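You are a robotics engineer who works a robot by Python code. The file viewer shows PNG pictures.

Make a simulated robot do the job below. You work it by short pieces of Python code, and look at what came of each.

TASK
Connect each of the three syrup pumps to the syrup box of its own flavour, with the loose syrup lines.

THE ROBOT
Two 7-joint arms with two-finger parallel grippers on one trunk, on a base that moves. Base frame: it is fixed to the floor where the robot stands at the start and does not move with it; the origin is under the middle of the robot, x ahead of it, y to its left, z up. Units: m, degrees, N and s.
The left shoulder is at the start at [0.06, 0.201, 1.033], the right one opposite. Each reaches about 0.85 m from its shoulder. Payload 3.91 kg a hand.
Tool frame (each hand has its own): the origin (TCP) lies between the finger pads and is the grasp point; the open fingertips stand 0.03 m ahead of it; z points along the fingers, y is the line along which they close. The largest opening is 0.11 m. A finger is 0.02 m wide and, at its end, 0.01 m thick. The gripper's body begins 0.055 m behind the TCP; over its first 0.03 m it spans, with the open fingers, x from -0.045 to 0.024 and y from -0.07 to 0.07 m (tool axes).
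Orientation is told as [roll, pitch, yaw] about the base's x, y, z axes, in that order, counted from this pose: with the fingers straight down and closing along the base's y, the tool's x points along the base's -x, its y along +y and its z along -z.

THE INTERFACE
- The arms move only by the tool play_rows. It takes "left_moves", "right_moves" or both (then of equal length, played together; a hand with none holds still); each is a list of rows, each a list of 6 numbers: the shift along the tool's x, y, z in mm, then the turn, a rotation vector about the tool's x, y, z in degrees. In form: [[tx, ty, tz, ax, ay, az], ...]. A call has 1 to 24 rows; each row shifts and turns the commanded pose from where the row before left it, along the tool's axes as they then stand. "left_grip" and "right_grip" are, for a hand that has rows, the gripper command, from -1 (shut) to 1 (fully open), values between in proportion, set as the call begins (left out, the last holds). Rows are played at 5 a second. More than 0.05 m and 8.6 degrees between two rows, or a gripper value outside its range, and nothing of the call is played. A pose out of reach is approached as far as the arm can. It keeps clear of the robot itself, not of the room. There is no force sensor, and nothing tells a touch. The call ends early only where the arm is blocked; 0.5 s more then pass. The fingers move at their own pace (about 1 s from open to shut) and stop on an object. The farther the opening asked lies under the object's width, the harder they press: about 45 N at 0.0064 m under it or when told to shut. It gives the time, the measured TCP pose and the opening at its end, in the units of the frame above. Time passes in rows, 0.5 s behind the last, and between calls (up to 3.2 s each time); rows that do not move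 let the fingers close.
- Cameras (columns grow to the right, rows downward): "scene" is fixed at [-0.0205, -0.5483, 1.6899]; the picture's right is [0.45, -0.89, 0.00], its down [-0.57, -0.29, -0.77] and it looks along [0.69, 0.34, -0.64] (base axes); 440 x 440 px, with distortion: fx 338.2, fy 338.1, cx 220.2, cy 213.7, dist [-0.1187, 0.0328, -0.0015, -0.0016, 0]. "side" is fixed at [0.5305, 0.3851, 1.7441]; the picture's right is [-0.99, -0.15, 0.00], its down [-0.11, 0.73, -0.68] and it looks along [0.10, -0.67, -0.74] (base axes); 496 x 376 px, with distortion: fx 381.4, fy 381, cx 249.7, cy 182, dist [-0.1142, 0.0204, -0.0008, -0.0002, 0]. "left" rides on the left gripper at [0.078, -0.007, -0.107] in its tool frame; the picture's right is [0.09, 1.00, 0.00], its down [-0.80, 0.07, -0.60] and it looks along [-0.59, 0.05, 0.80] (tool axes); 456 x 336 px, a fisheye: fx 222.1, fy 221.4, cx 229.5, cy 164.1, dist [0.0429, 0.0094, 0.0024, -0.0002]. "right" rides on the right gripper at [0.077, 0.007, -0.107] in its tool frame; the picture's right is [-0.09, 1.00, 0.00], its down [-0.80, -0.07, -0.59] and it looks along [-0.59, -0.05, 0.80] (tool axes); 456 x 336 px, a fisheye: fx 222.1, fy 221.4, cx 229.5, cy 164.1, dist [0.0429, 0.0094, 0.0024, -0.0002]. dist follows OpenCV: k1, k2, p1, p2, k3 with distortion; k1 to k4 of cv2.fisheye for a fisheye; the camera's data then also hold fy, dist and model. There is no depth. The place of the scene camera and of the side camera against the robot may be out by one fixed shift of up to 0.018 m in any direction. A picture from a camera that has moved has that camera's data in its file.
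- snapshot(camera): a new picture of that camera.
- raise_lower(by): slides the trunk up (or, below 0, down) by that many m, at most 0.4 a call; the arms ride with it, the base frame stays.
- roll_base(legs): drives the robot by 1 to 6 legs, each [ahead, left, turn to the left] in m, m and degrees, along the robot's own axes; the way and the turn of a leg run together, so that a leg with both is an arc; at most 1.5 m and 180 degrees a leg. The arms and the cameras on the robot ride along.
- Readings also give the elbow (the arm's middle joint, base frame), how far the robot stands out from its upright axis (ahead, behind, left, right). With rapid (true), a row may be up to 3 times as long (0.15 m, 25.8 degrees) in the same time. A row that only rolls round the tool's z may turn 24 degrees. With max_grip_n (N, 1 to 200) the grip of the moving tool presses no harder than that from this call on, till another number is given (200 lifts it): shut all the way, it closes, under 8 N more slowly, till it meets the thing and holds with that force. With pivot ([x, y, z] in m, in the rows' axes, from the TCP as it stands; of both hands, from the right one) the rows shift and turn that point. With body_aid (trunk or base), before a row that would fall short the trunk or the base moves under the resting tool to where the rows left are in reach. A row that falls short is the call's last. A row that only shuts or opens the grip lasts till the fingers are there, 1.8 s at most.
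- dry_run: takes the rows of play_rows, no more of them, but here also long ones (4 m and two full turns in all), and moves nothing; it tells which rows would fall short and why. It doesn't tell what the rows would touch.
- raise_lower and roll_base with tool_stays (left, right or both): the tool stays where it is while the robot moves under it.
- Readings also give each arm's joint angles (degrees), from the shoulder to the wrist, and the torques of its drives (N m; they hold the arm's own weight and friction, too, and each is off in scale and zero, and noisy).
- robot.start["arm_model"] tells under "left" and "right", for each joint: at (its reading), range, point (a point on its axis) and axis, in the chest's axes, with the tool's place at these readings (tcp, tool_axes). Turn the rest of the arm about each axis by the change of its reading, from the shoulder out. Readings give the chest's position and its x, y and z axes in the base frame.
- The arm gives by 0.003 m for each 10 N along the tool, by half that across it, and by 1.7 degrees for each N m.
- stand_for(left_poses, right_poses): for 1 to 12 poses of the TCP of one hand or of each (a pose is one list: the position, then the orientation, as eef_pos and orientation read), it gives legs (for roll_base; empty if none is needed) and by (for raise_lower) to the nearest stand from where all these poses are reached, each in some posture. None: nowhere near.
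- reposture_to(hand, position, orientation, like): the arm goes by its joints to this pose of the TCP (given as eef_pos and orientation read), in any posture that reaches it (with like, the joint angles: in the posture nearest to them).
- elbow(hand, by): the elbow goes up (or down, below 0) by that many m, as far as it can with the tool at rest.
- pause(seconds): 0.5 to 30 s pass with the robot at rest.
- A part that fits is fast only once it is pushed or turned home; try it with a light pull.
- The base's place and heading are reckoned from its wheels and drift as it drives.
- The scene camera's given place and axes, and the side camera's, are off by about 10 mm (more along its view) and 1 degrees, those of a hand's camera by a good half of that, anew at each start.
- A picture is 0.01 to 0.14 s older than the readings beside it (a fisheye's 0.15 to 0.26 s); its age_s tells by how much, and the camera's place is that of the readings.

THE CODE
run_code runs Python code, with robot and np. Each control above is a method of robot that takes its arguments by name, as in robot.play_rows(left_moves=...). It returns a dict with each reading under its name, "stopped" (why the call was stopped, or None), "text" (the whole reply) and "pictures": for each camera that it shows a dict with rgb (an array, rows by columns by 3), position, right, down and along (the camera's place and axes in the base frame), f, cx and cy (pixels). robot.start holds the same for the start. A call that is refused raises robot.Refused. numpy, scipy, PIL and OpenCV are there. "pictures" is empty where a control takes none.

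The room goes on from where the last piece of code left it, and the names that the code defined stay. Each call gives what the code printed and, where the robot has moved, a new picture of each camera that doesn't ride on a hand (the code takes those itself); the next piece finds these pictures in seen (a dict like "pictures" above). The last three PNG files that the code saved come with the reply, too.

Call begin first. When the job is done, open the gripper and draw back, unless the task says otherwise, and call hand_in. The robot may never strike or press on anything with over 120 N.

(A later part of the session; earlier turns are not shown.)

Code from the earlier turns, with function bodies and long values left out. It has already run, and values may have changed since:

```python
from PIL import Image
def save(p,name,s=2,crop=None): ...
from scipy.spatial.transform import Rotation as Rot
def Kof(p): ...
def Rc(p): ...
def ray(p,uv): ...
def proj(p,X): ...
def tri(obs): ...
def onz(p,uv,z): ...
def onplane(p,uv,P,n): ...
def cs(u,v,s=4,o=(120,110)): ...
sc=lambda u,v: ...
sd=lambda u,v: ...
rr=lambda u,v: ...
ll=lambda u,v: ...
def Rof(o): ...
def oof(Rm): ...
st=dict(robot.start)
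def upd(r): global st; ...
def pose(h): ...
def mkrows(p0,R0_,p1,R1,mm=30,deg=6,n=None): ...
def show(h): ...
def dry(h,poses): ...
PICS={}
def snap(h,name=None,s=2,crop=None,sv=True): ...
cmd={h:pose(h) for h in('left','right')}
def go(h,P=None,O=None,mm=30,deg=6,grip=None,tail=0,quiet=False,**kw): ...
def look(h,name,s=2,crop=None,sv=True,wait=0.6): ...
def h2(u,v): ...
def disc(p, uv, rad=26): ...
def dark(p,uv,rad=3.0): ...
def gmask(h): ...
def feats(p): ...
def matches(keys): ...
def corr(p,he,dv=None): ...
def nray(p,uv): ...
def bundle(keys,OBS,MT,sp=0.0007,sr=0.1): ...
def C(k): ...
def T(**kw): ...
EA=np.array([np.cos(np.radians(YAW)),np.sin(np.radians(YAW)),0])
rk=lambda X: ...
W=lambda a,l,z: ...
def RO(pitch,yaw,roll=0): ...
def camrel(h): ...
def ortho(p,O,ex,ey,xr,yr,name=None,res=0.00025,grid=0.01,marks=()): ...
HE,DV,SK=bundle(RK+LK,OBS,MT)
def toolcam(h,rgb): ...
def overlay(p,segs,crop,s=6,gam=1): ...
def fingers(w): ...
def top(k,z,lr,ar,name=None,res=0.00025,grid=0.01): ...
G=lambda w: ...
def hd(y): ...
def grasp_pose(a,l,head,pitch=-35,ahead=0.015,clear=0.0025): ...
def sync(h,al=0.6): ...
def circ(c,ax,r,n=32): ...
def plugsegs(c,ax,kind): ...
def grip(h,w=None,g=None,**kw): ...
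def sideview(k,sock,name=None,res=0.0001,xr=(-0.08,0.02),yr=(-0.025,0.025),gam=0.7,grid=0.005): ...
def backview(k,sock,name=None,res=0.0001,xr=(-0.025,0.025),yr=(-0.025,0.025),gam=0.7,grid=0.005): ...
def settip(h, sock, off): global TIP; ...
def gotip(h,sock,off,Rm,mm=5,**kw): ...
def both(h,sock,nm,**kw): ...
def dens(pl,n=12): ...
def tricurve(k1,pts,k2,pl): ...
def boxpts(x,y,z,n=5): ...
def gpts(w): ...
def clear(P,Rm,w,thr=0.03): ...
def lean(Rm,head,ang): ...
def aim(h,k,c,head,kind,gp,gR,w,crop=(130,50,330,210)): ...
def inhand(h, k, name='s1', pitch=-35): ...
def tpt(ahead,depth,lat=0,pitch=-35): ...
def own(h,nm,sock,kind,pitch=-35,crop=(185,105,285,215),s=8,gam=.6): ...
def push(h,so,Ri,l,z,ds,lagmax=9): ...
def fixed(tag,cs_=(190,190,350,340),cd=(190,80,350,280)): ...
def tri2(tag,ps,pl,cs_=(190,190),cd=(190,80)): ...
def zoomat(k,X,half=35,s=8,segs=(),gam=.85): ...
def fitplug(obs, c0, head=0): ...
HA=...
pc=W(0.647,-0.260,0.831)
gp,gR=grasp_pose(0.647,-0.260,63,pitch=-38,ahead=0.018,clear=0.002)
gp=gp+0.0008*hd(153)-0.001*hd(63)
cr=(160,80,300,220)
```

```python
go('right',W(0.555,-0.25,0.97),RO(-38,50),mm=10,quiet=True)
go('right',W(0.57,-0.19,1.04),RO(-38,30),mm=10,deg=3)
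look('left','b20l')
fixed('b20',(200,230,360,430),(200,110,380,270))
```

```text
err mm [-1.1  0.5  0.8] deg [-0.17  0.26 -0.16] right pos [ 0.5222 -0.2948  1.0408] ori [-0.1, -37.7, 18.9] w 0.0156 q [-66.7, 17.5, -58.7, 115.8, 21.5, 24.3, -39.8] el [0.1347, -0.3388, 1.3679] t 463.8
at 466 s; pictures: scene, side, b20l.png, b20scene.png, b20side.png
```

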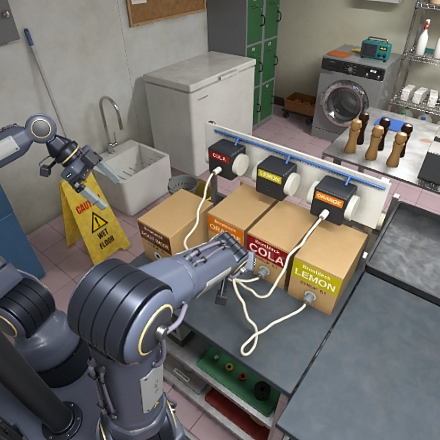

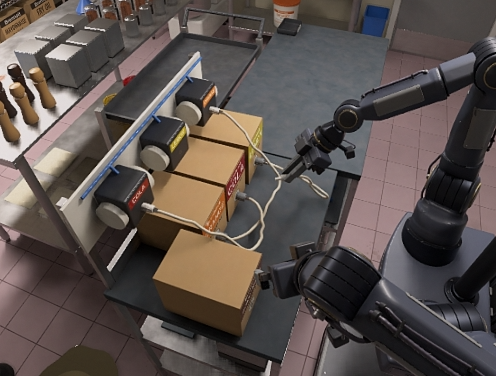

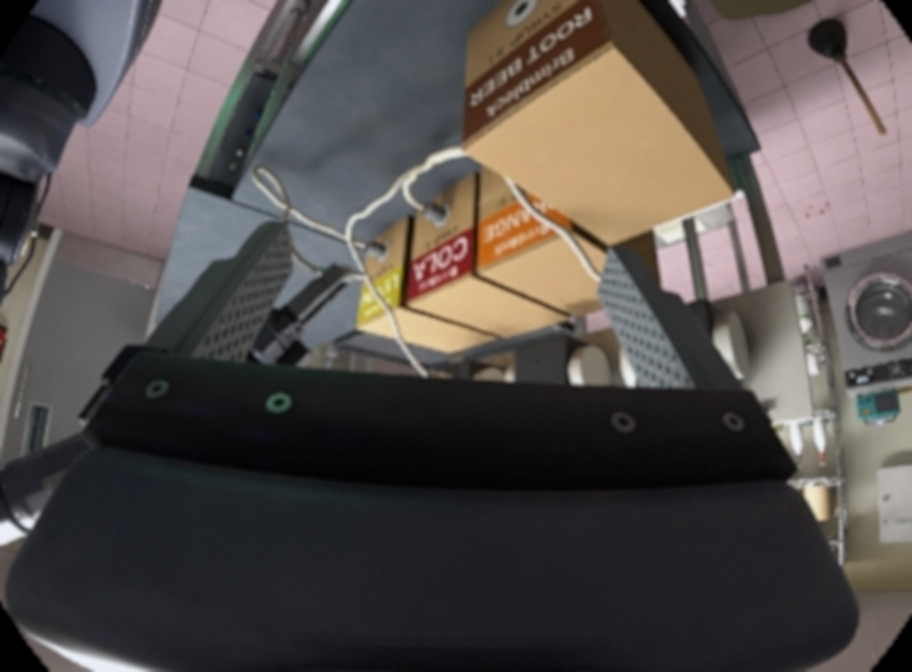

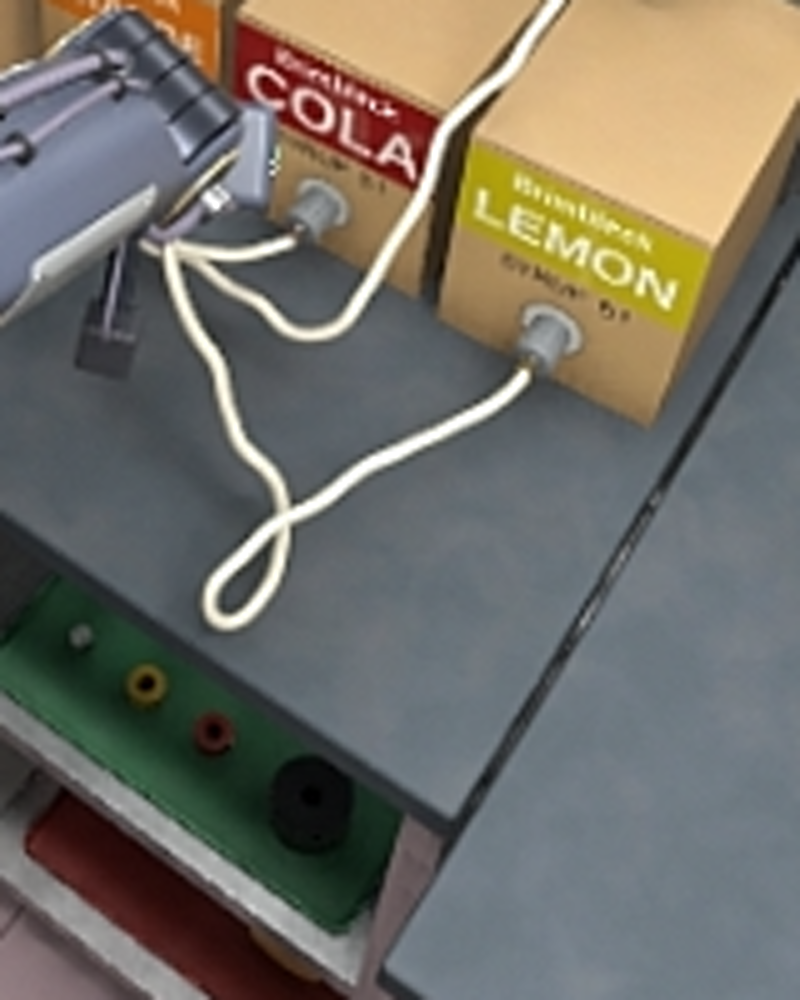

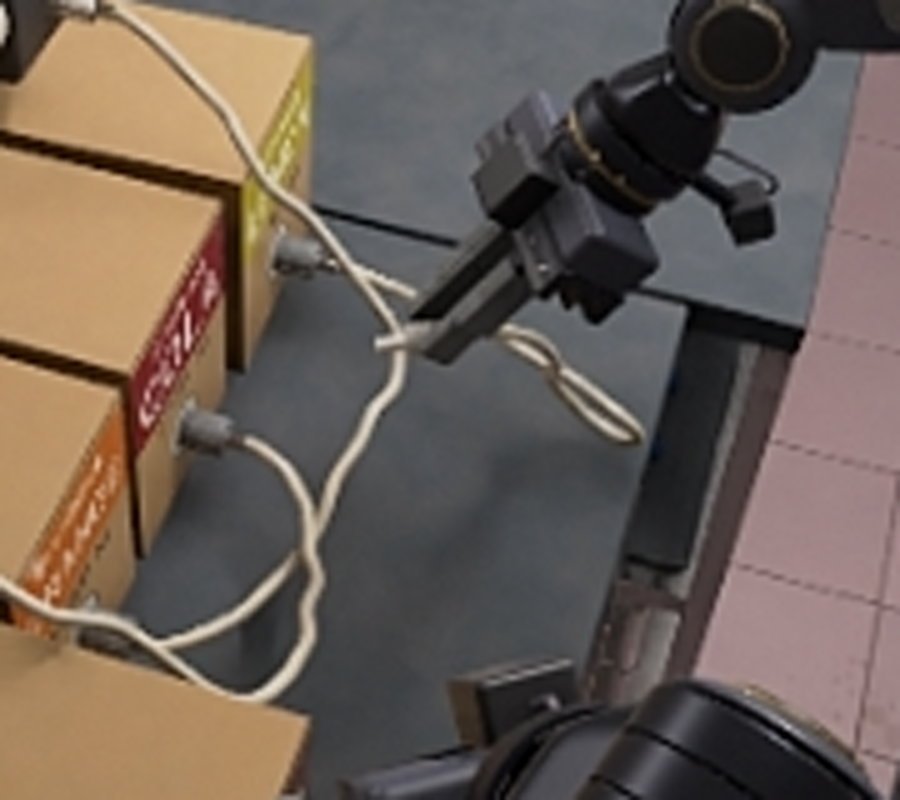

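```python
go('right',W(0.60,-0.12,1.11),RO(-38,20),mm=8,deg=3);print(st['right_joint torques'])
look('left','b21l',s=4,crop=(90,40,290,200))
fixed('b21',(170,190,350,400),(200,110,380,270))
```

```text
err mm [ 1.7 -0.5 -0.6] deg [-0.17  0.07 -0.02] right pos [ 0.5678 -0.2328  1.1094] ori [-0.2, -37.9, 9.1] w 0.0157 q [-80.9, 31.4, -68.2, 100.2, 19.4, 35.5, -14.9] el [0.1439, -0.2524, 1.366] t 472.4
[-1.97, -5.77, -0.98, -6.31, 0.15, -0.6, 0.05]
at 474 s; pictures: scene, side, b21l.png, b21scene.png, b21side.png
```

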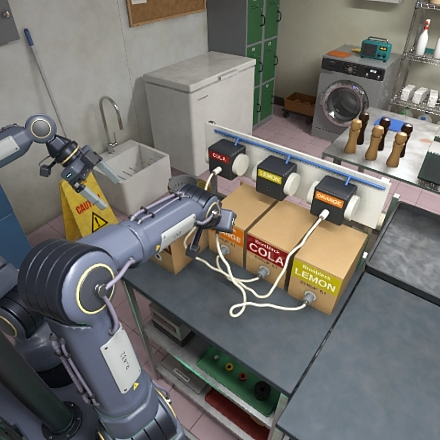

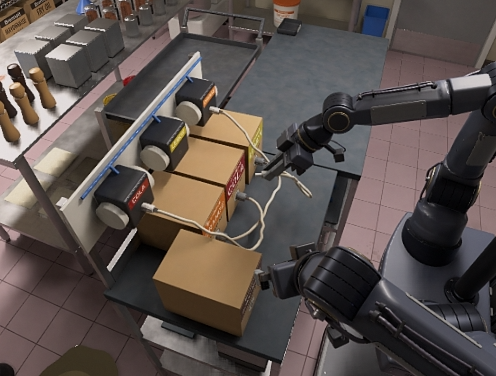

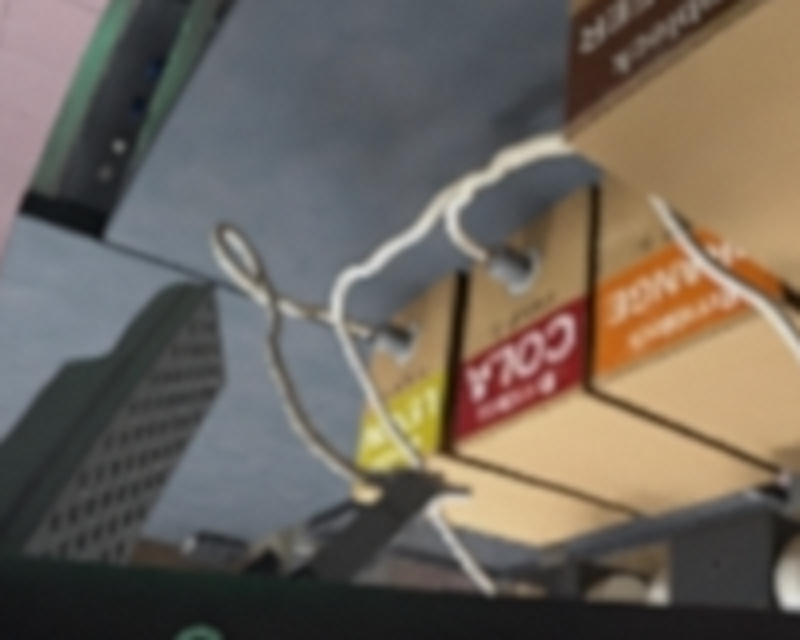

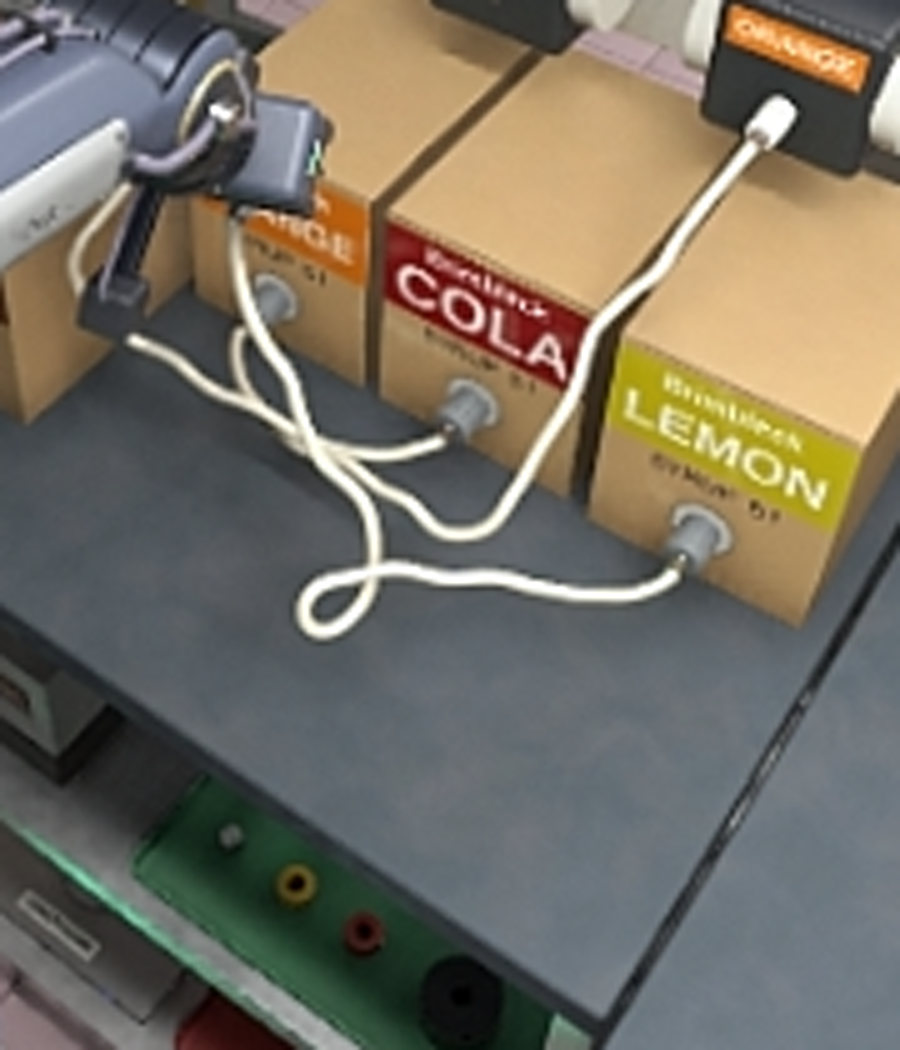

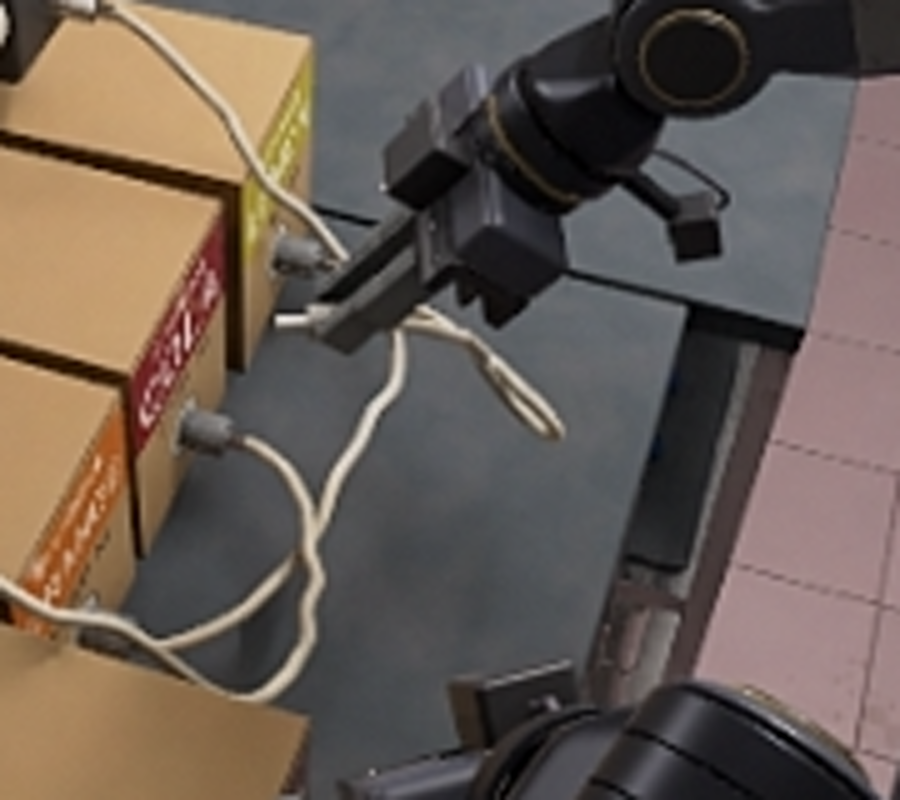

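```python
TIP=tpt(0.046,0.0225,pitch=-38)
def rollpath(h,tip,R0_,head,a0,a1,step=5,**kw):
    # roll about the plug's axis (heading head) through the tip, from a0 to a1 degrees
    n=int(np.ceil(abs(a1-a0)/step));p,Rm=cmd[h];rows=[]
    for a in np.linspace(a0,a1,n+1)[1:]:
        Rn=lean(R0_,head,a);pn=tip-Rn@TIP;rows+=mkrows(p,Rm,pn,Rn,n=1);p,Rm=pn,Rn
    for i in range(0,len(rows),24):
        r=upd(robot.play_rows(**{h+'_moves':rows[i:i+24]},**kw))
        if r.get('stopped'): cmd[h]=pose(h);show(h);return r
    cmd[h]=(p,Rm);p2,R2=pose(h);print('tip err',np.round(rk(p2+R2@TIP-tip)*1000,1),np.round(np.degrees(Rot.from_matrix(R2@Rm.T).as_rotvec()),2),end=' ');show(h);return r
c,R0_=cmd['right'];tip=c+R0_@TIP
R1_=lean(R0_,20,75);print(rk(R1_[:,2]),dry('right',[(tip-lean(R0_,20,a)@TIP,lean(R0_,20,a)) for a in(25,50,75,100)]))
rollpath('right',tip,R0_,20,0,80,step=4)
look('left','b22l',s=4,crop=(90,40,290,200))
fixed('b22',(170,190,350,400),(200,110,380,270))
```

```text
[ 0.3182  0.9258 -0.204 ] every row is in reach
tip err [-0.1 -2.1 -0.6] [ 0.16  0.07 -0.11] right pos [ 0.569  -0.2561  1.0908] ori [82.2, -6.0, -28.7] w 0.0157 q [-22.9, 29.6, -33.1, 105.3, 89.4, 73.3, -48.7] el [0.2456, -0.3732, 1.3319] t 481.6
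at 482 s; pictures: scene, side, b22l.png, b22scene.png, b22side.png
```

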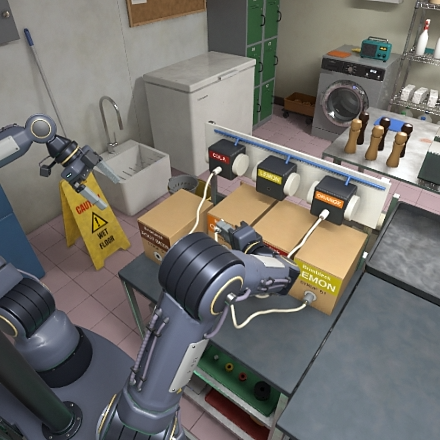

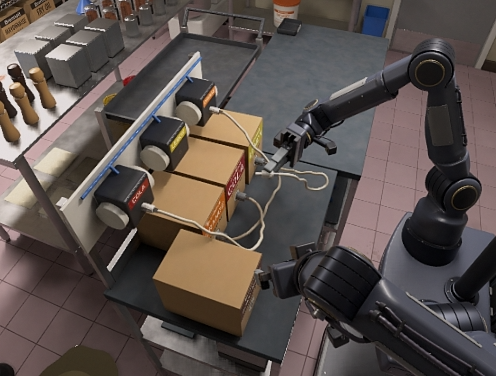

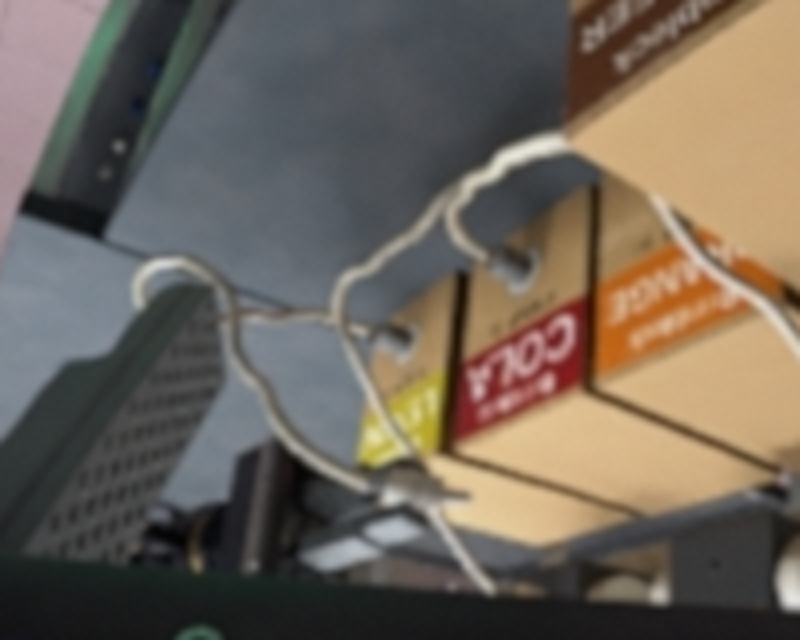

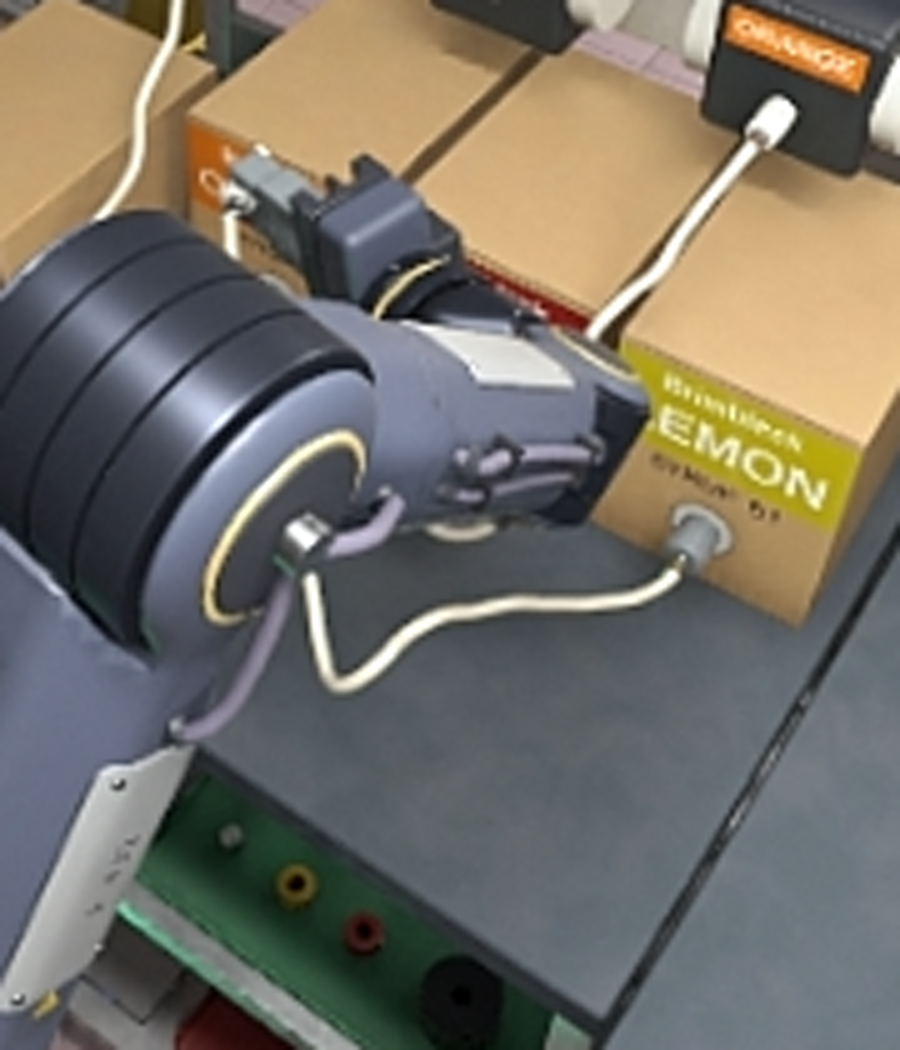

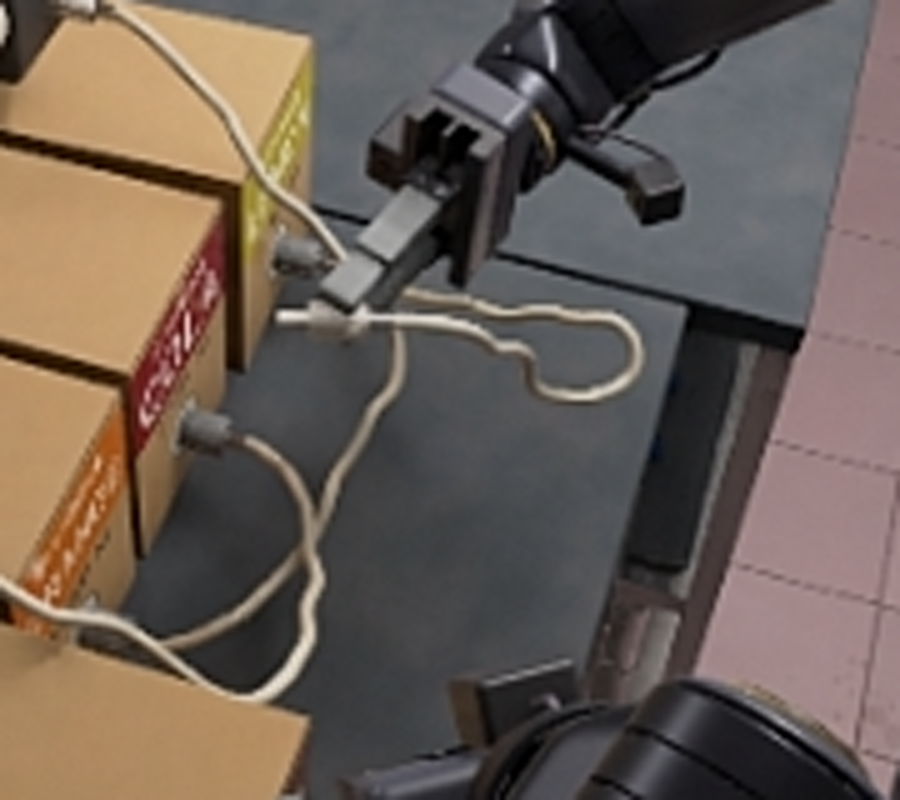

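```python
so=SK['pLemon'];Ri=lean(RO(-38,0),0,80)
print(clear(so+0.016*EA-Ri@TIP,Ri,0.016))
print(dry('right',[(so-0.1*EA-Ri@TIP,Ri),(so+0.02*EA-Ri@TIP,Ri)]))
gotip('right',so,[-110,0,10],Ri,mm=10,deg=3);sync('right',0.5)
gotip('right',so,[-25,0,0],Ri,mm=8)
PL,RL=W(0.765,-0.055,1.19),RO(-25,-62)
print(clear(PL,RL,0.012),dry('left',[(W(0.62,0.08,1.22),RL),(PL,RL)]))
look('right','b23')
fixed('b23',(170,150,350,400),(150,90,380,270))
```

```text
[('finger', 'pLemon', 3.2)]
every row is in reach
tip cmd [-110, 0, 10] meas [-107.8   -2.1   10.9] rot [-0.15 -0.21 -0.12] w 0.0157 tq [-3.5, -10.8, 0.42, -5.53, 0.63, 0.61, 0.13]
tip cmd [-25, 0, 0] meas [-26.7   0.4   0. ] rot [-0.15 -0.21 -0.02] w 0.0161 tq [-4.12, -13.58, 0.19, -5.95, 0.77, 0.44, 0.05]
[] left hand would fall short: row 2 (row 2: joint 4 at its end (1 is at the shoulder); short by 0.019 m and 0.0 degrees; the last pose is in reach with the trunk moved by 0.05 m; with body_aid the robot looks for a place from which the rows are in reach)
at 488 s; pictures: scene, side, b23.png, b23scene.png, b23side.png
```

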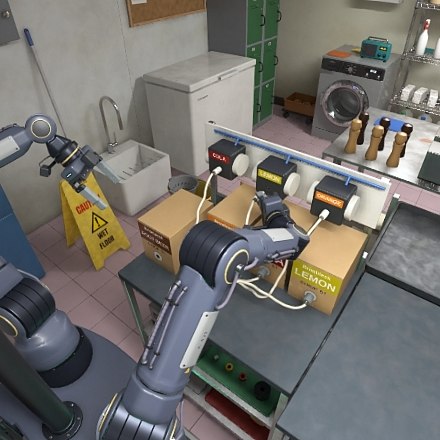

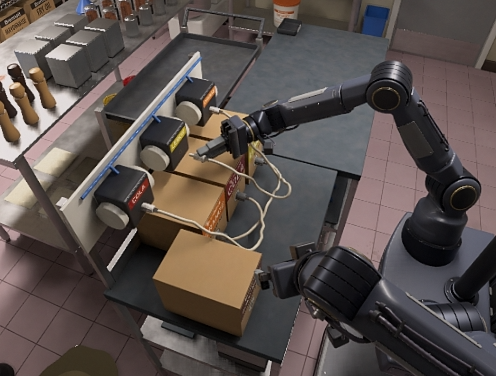

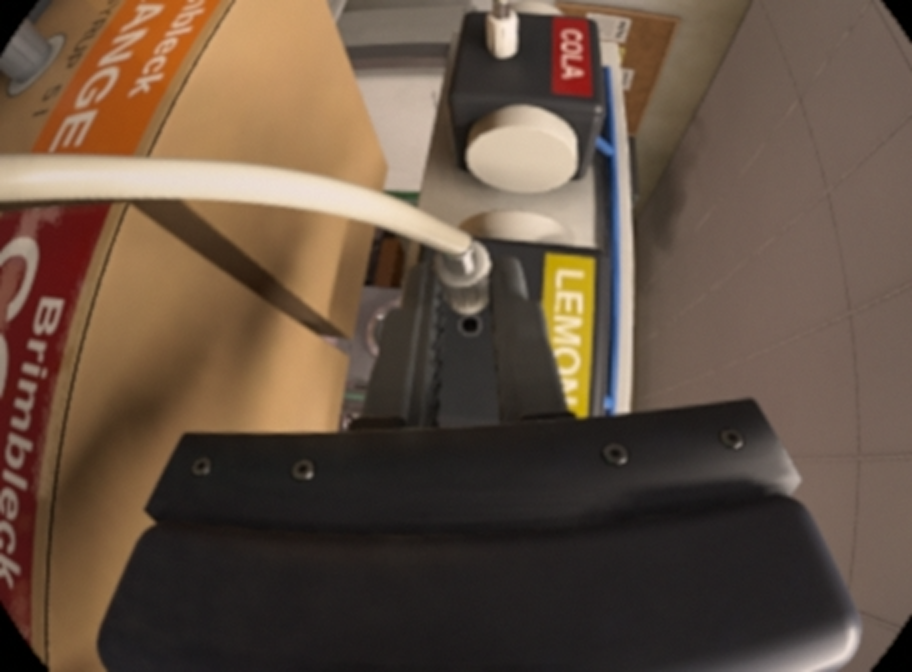

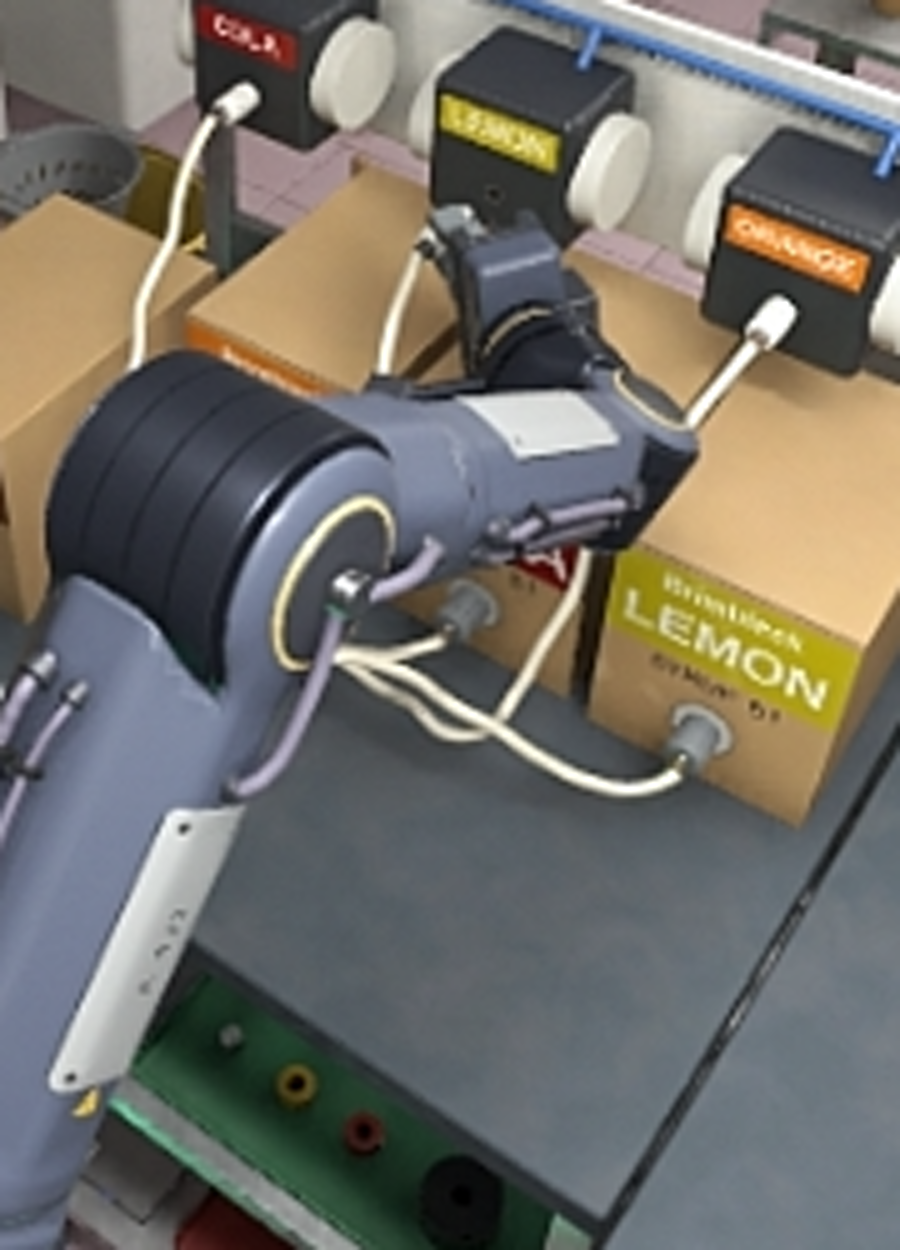

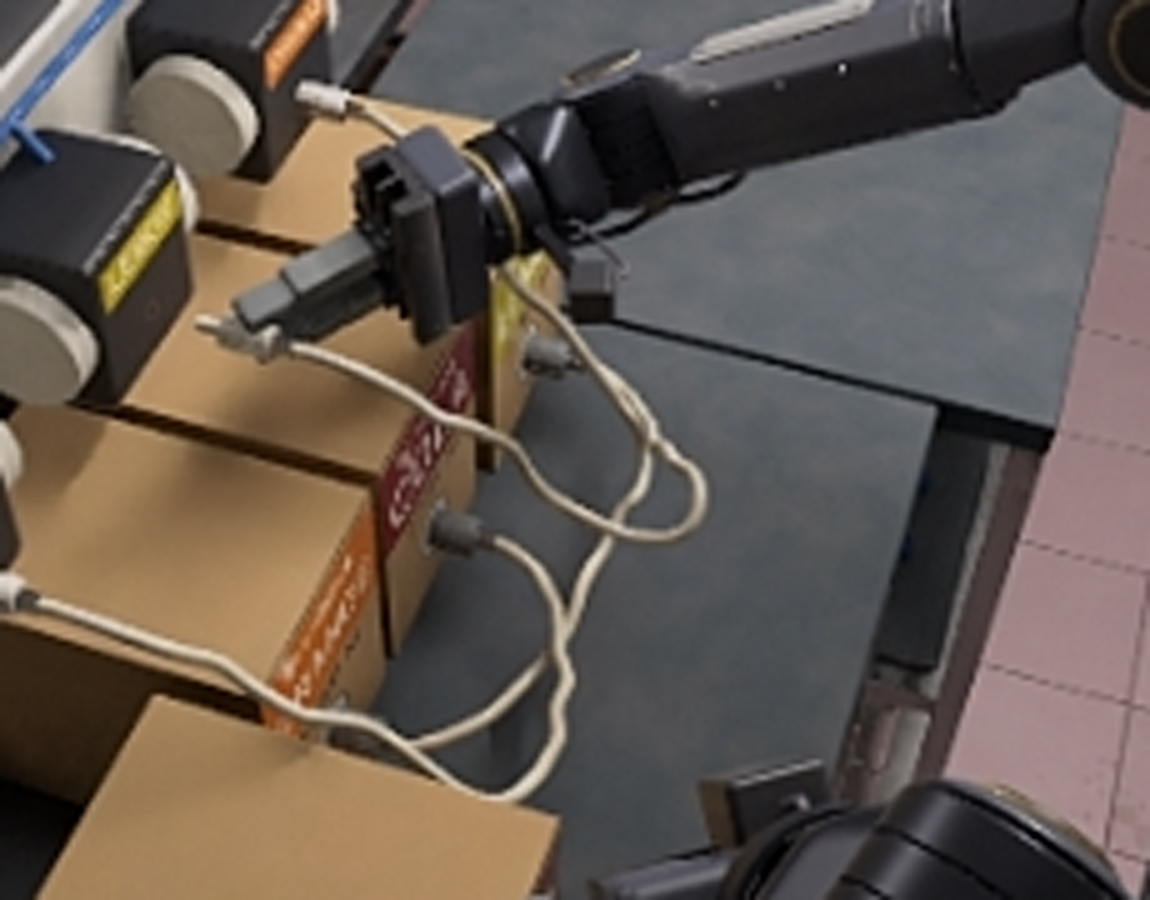

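```python
PL,RL=W(0.755,-0.04,1.185),RO(-26,-52)
print(clear(PL,RL,0.11),dry('left',[(W(0.62,0.08,1.22),RL),(PL,RL)]))
go('left',W(0.62,0.08,1.22),RL,quiet=True,grip=1)
go('left',PL,RL,mm=20)
def both2(nm):
    look('left',nm+'o',sv=False)
    q=dict(C(nm+'o'));v=q['position']-so;v-=EA*np.dot(v,EA);v/=np.linalg.norm(v);e=np.cross(EA,v)
    print('view from',rk(v),'picture up',rk(e))
    q['rgb']=(255*(q['rgb']/255.)**.75).astype(np.uint8)
    a=ortho(q,so,EA,e,(-0.08,0.02),(-0.035,0.03),None,0.0001,0.005)
    b=own('right',nm,so,'w',pitch=-38,gam=.7)
    Image.fromarray(np.hstack([a,b[:,100:500]])).save(nm+'.png')
both2('b24');save(PICS['b24o'],'z')
```

```text
[] every row is in reach
err mm [0.5 3.5 0.4] deg [-0.03  0.29 -0.43] left pos [ 0.734  -0.1798  1.1854] ori [-0.3, -25.9, -63.3] w 0.1094 q [-29.5, 56.1, -53.1, 22.6, 42.7, 93.2, -44.6] el [0.4077, -0.025, 1.26] t 492.9
view from [0.     0.7027 0.7115] picture up [-0.     -0.7115  0.7027]
gap 26.404805977496924
at 494 s; pictures: scene, side, b24.png, z.png
```

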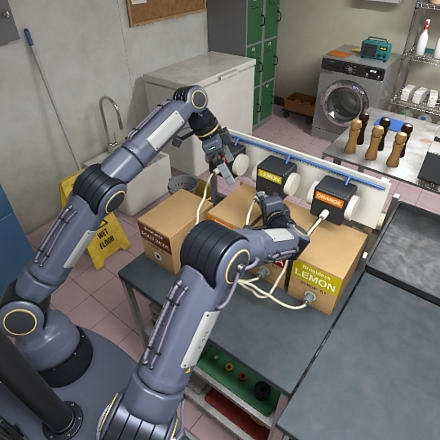

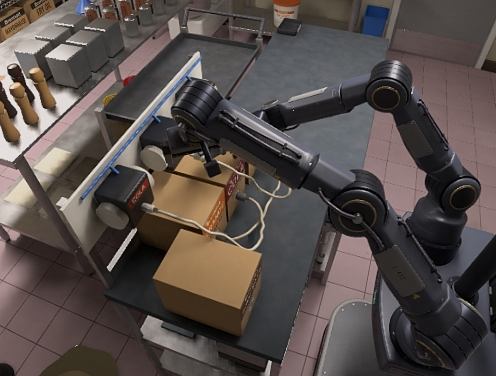

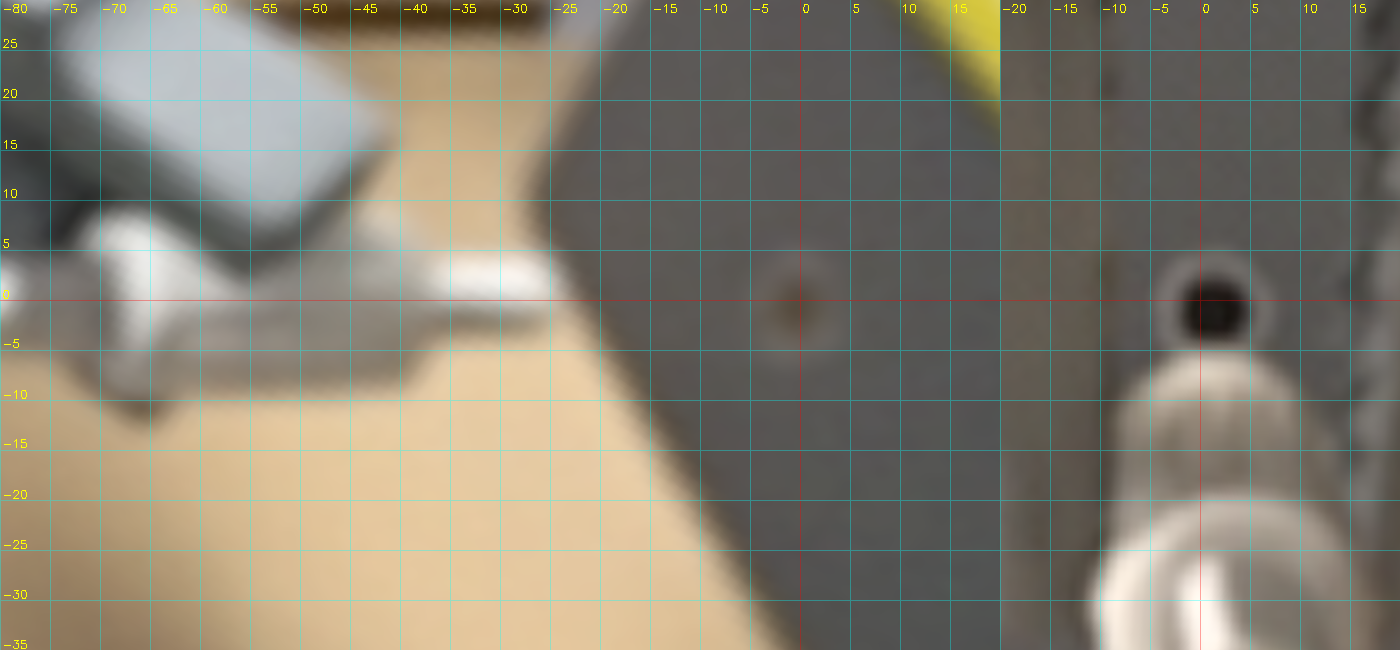

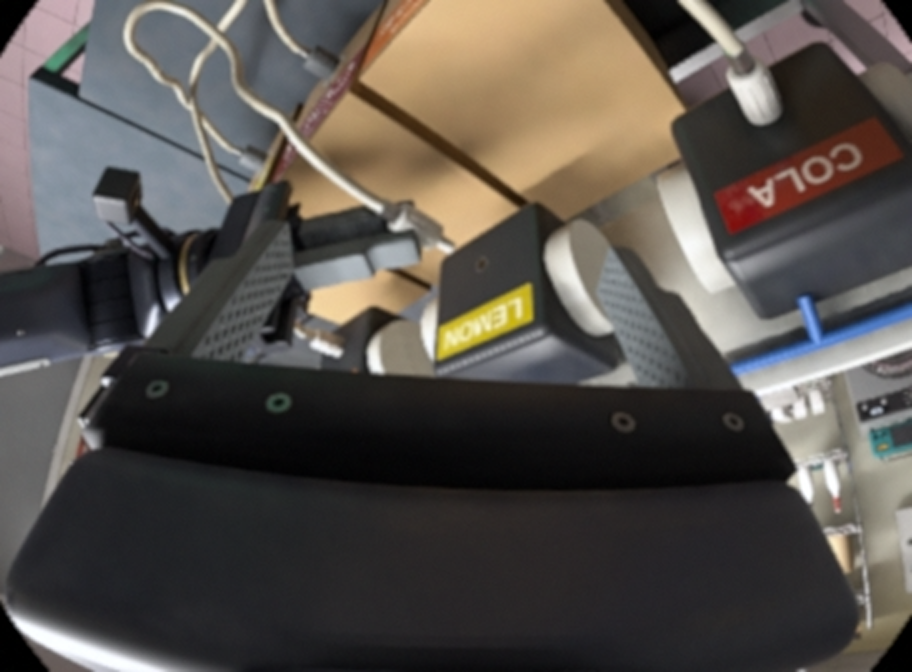

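```python
c,Rm=cmd['right'];TIP0=TIP.copy()
settip('right',so,[-26,-0.6,1.6]);TIPc=TIP.copy()
Ri=lean(RO(-36.2,0),0,80)
gotip('right',so,[-10,0,0],Ri,mm=4)
gotip('right',so,[-3,0,0],Ri,mm=2.5)
def both3(nm):
    global TIP
    keep=TIP;TIP=TIP0;both2(nm);TIP=keep
both3('b25')
```

```text
TIP tool [-22.1429   1.4715  44.7504]
tip cmd [-10, 0, 0] meas [-9.1 -0.6  0.4] rot [ 0.29 -0.1  -0.19] w 0.0161 tq [-4.66, -15.35, 0.1, -5.64, 0.78, 0.4, 0.05]
tip cmd [-3, 0, 0] meas [-3.7 -1.1  0.7] rot [ 0.19  0.09 -0.31] w 0.0161 tq [-4.77, -14.95, 0.11, -6.08, 0.8, 0.37, 0.04]
view from [-0.      0.7027  0.7115] picture up [-0.     -0.7115  0.7027]
gap 2.7767961880772174
at 499 s; pictures: scene, side, b25.png
```

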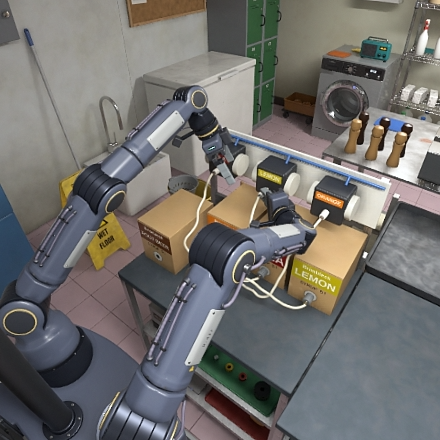

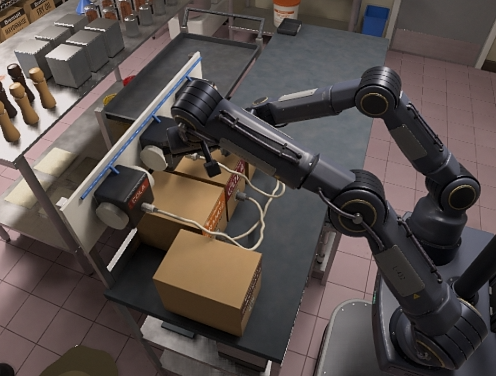

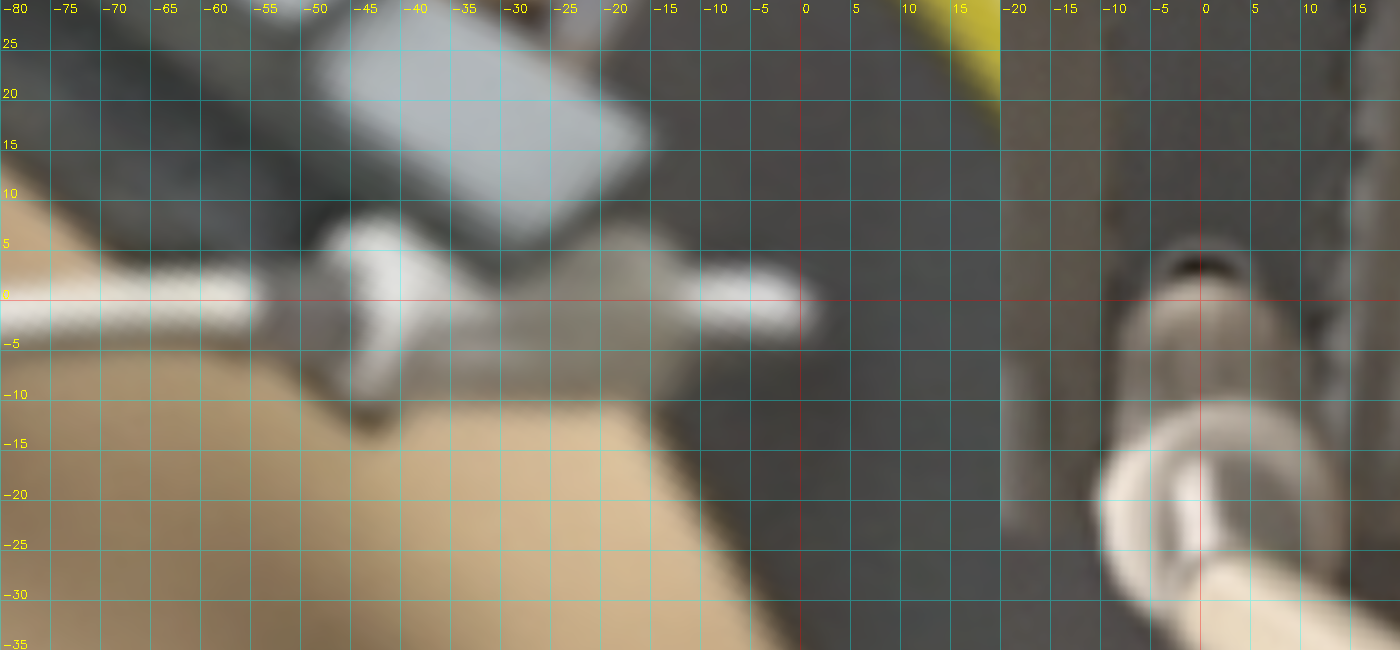

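```python
gotip('right',so,[-2,-0.9,-0.3],Ri,mm=2,tail=1)
both3('b26')
```

```text
tip cmd [-2, -0.9, -0.3] meas [-1.5 -1.6 -0.2] rot [ 0.29 -0.1  -0.19] w 0.0161 tq [-4.37, -14.99, 0.16, -5.62, 0.8, 0.46, 0.04]
view from [-0.      0.7027  0.7115] picture up [ 0.     -0.7115  0.7027]
gap 0.6343555557040766
at 500 s; pictures: scene, side, b26.png
```

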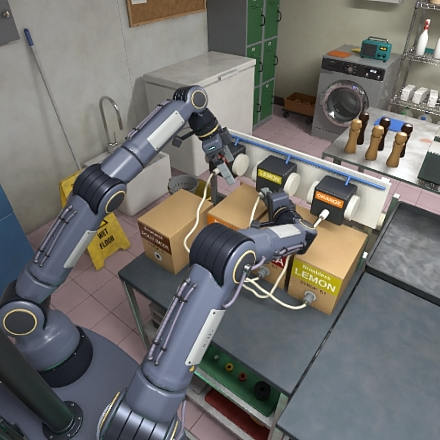

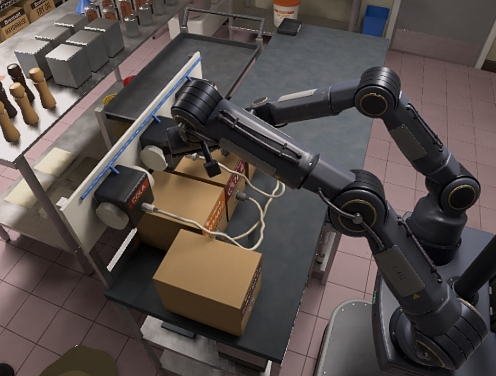

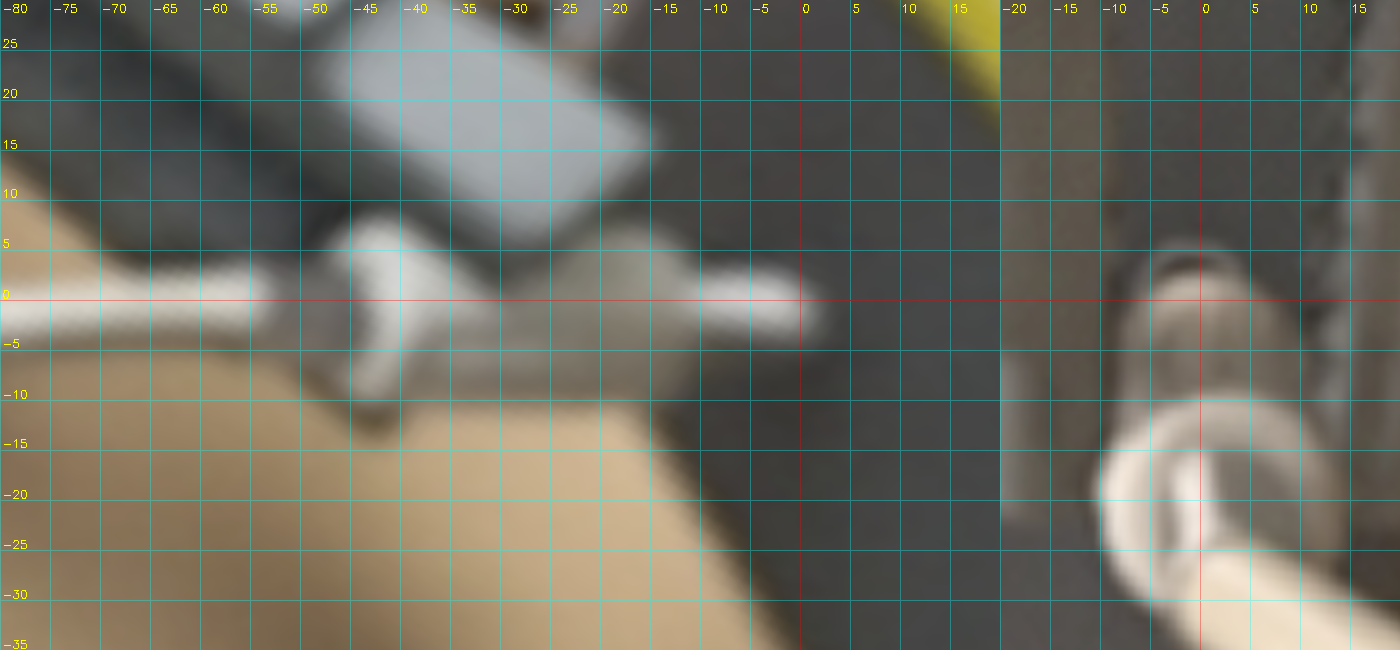

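```python
push('right',so,Ri,-1.2,0.1,(1.5,4.5),lagmax=3)
both3('b27')
```

```text
tip cmd [1.5, -1.2, 0.1] meas [-0.2 -1.6  0.7] rot [ 0.27  0.04 -0.1 ] w 0.0161 tq [-4.54, -14.52, 0.22, -6.57, 0.83, 0.19, 0.1]
tip cmd [4.5, -1.2, 0.1] meas [ 4.2 -2.7  0.8] rot [ 0.27  0.04 -0.2 ] w 0.0161 tq [-5.09, -14.16, 0.59, -6.48, 0.79, 0.28, 0.1]
view from [-0.      0.7017  0.7124] picture up [-0.     -0.7124  0.7017]
gap -5.174355495187421
at 503 s; pictures: scene, side, b27.png
```

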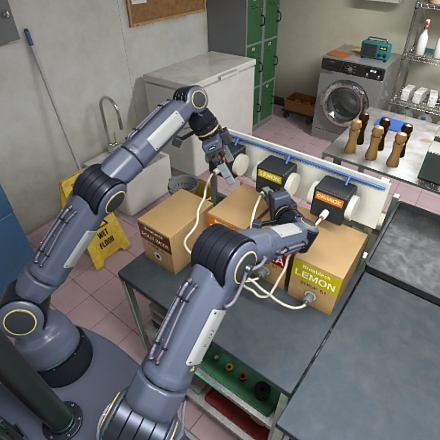

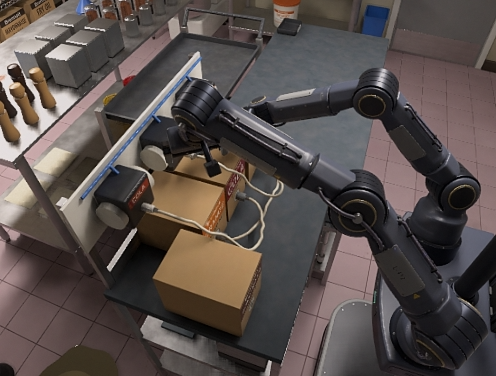

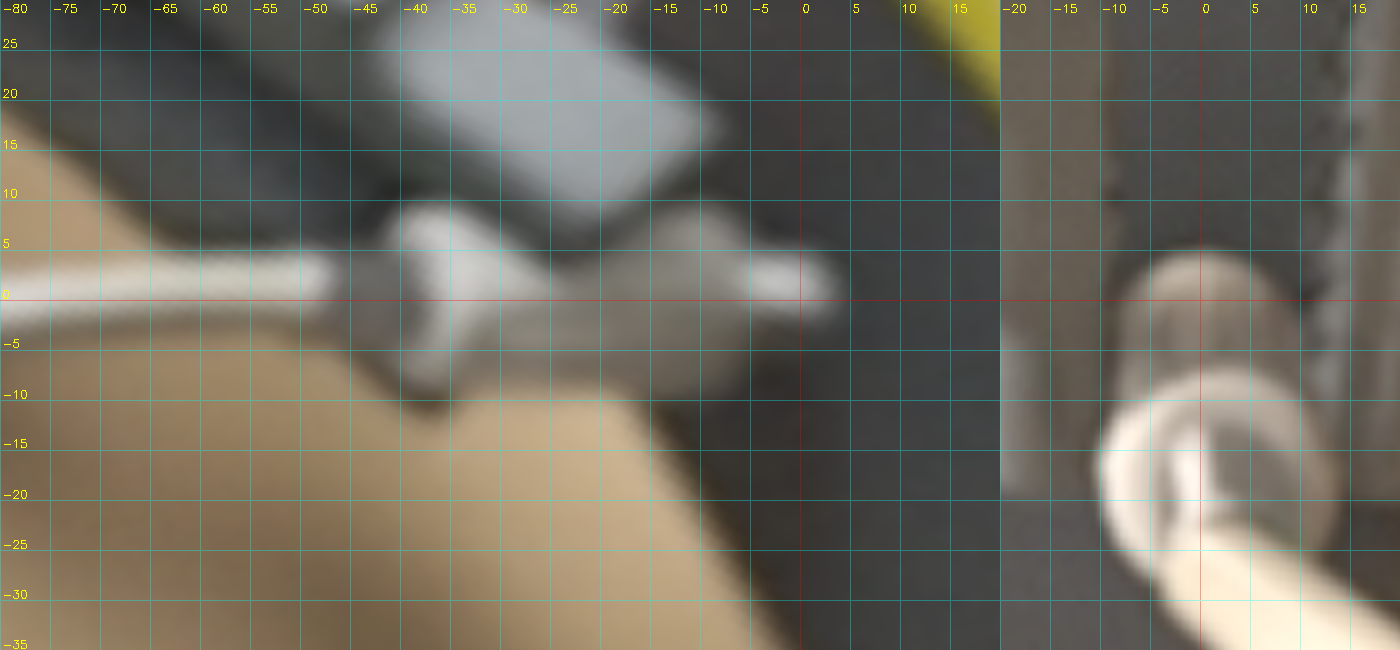

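```python
push('right',so,Ri,-1.4,0.3,(8,11,14,17,20,22),lagmax=7)
both3('b28')
```

```text
tip cmd [8, -1.4, 0.3] meas [ 8.4 -4.1 -0.2] rot [0.   0.35 0.06] w 0.0161 tq [-5.04, -15.34, 0.16, -7.13, 1.08, 0.21, 0.05]
tip cmd [11, -1.4, 0.3] meas [ 9.3 -2.6 -1.1] rot [0.25 0.18 0.29] w 0.0161 tq [-4.87, -14.96, 0.29, -7.53, 1.23, -0.29, 0.09]
tip cmd [14, -1.4, 0.3] meas [ 9.  -3.5  0.3] rot [0.22 0.32 0.48] w 0.0162 tq [-4.49, -14.73, 0.11, -7.92, 1.42, -0.75, 0.06]
tip cmd [17, -1.4, 0.3] meas [13.4 -3.3  0.7] rot [0.25 0.18 0.39] w 0.0162 tq [-4.27, -14.89, -0.19, -7.51, 1.24, -0.68, 0.09]
tip cmd [20, -1.4, 0.3] meas [13.7 -3.2  0.8] rot [0.33 0.12 0.7 ] w 0.0162 tq [-3.65, -14.94, -0.36, -8.27, 1.52, -1.2, 0.1]
tip cmd [22, -1.4, 0.3] meas [13.5 -2.5  0.5] rot [0.08 0.29 0.97] w 0.0162 tq [-3.62, -15.02, -0.5, -9.11, 1.88, -1.9, 0.09]
lag 8.521056048218883
view from [-0.      0.6997  0.7144] picture up [-0.     -0.7144  0.6997]
gap -14.458653259120014
at 509 s; pictures: scene, side, b28.png
```

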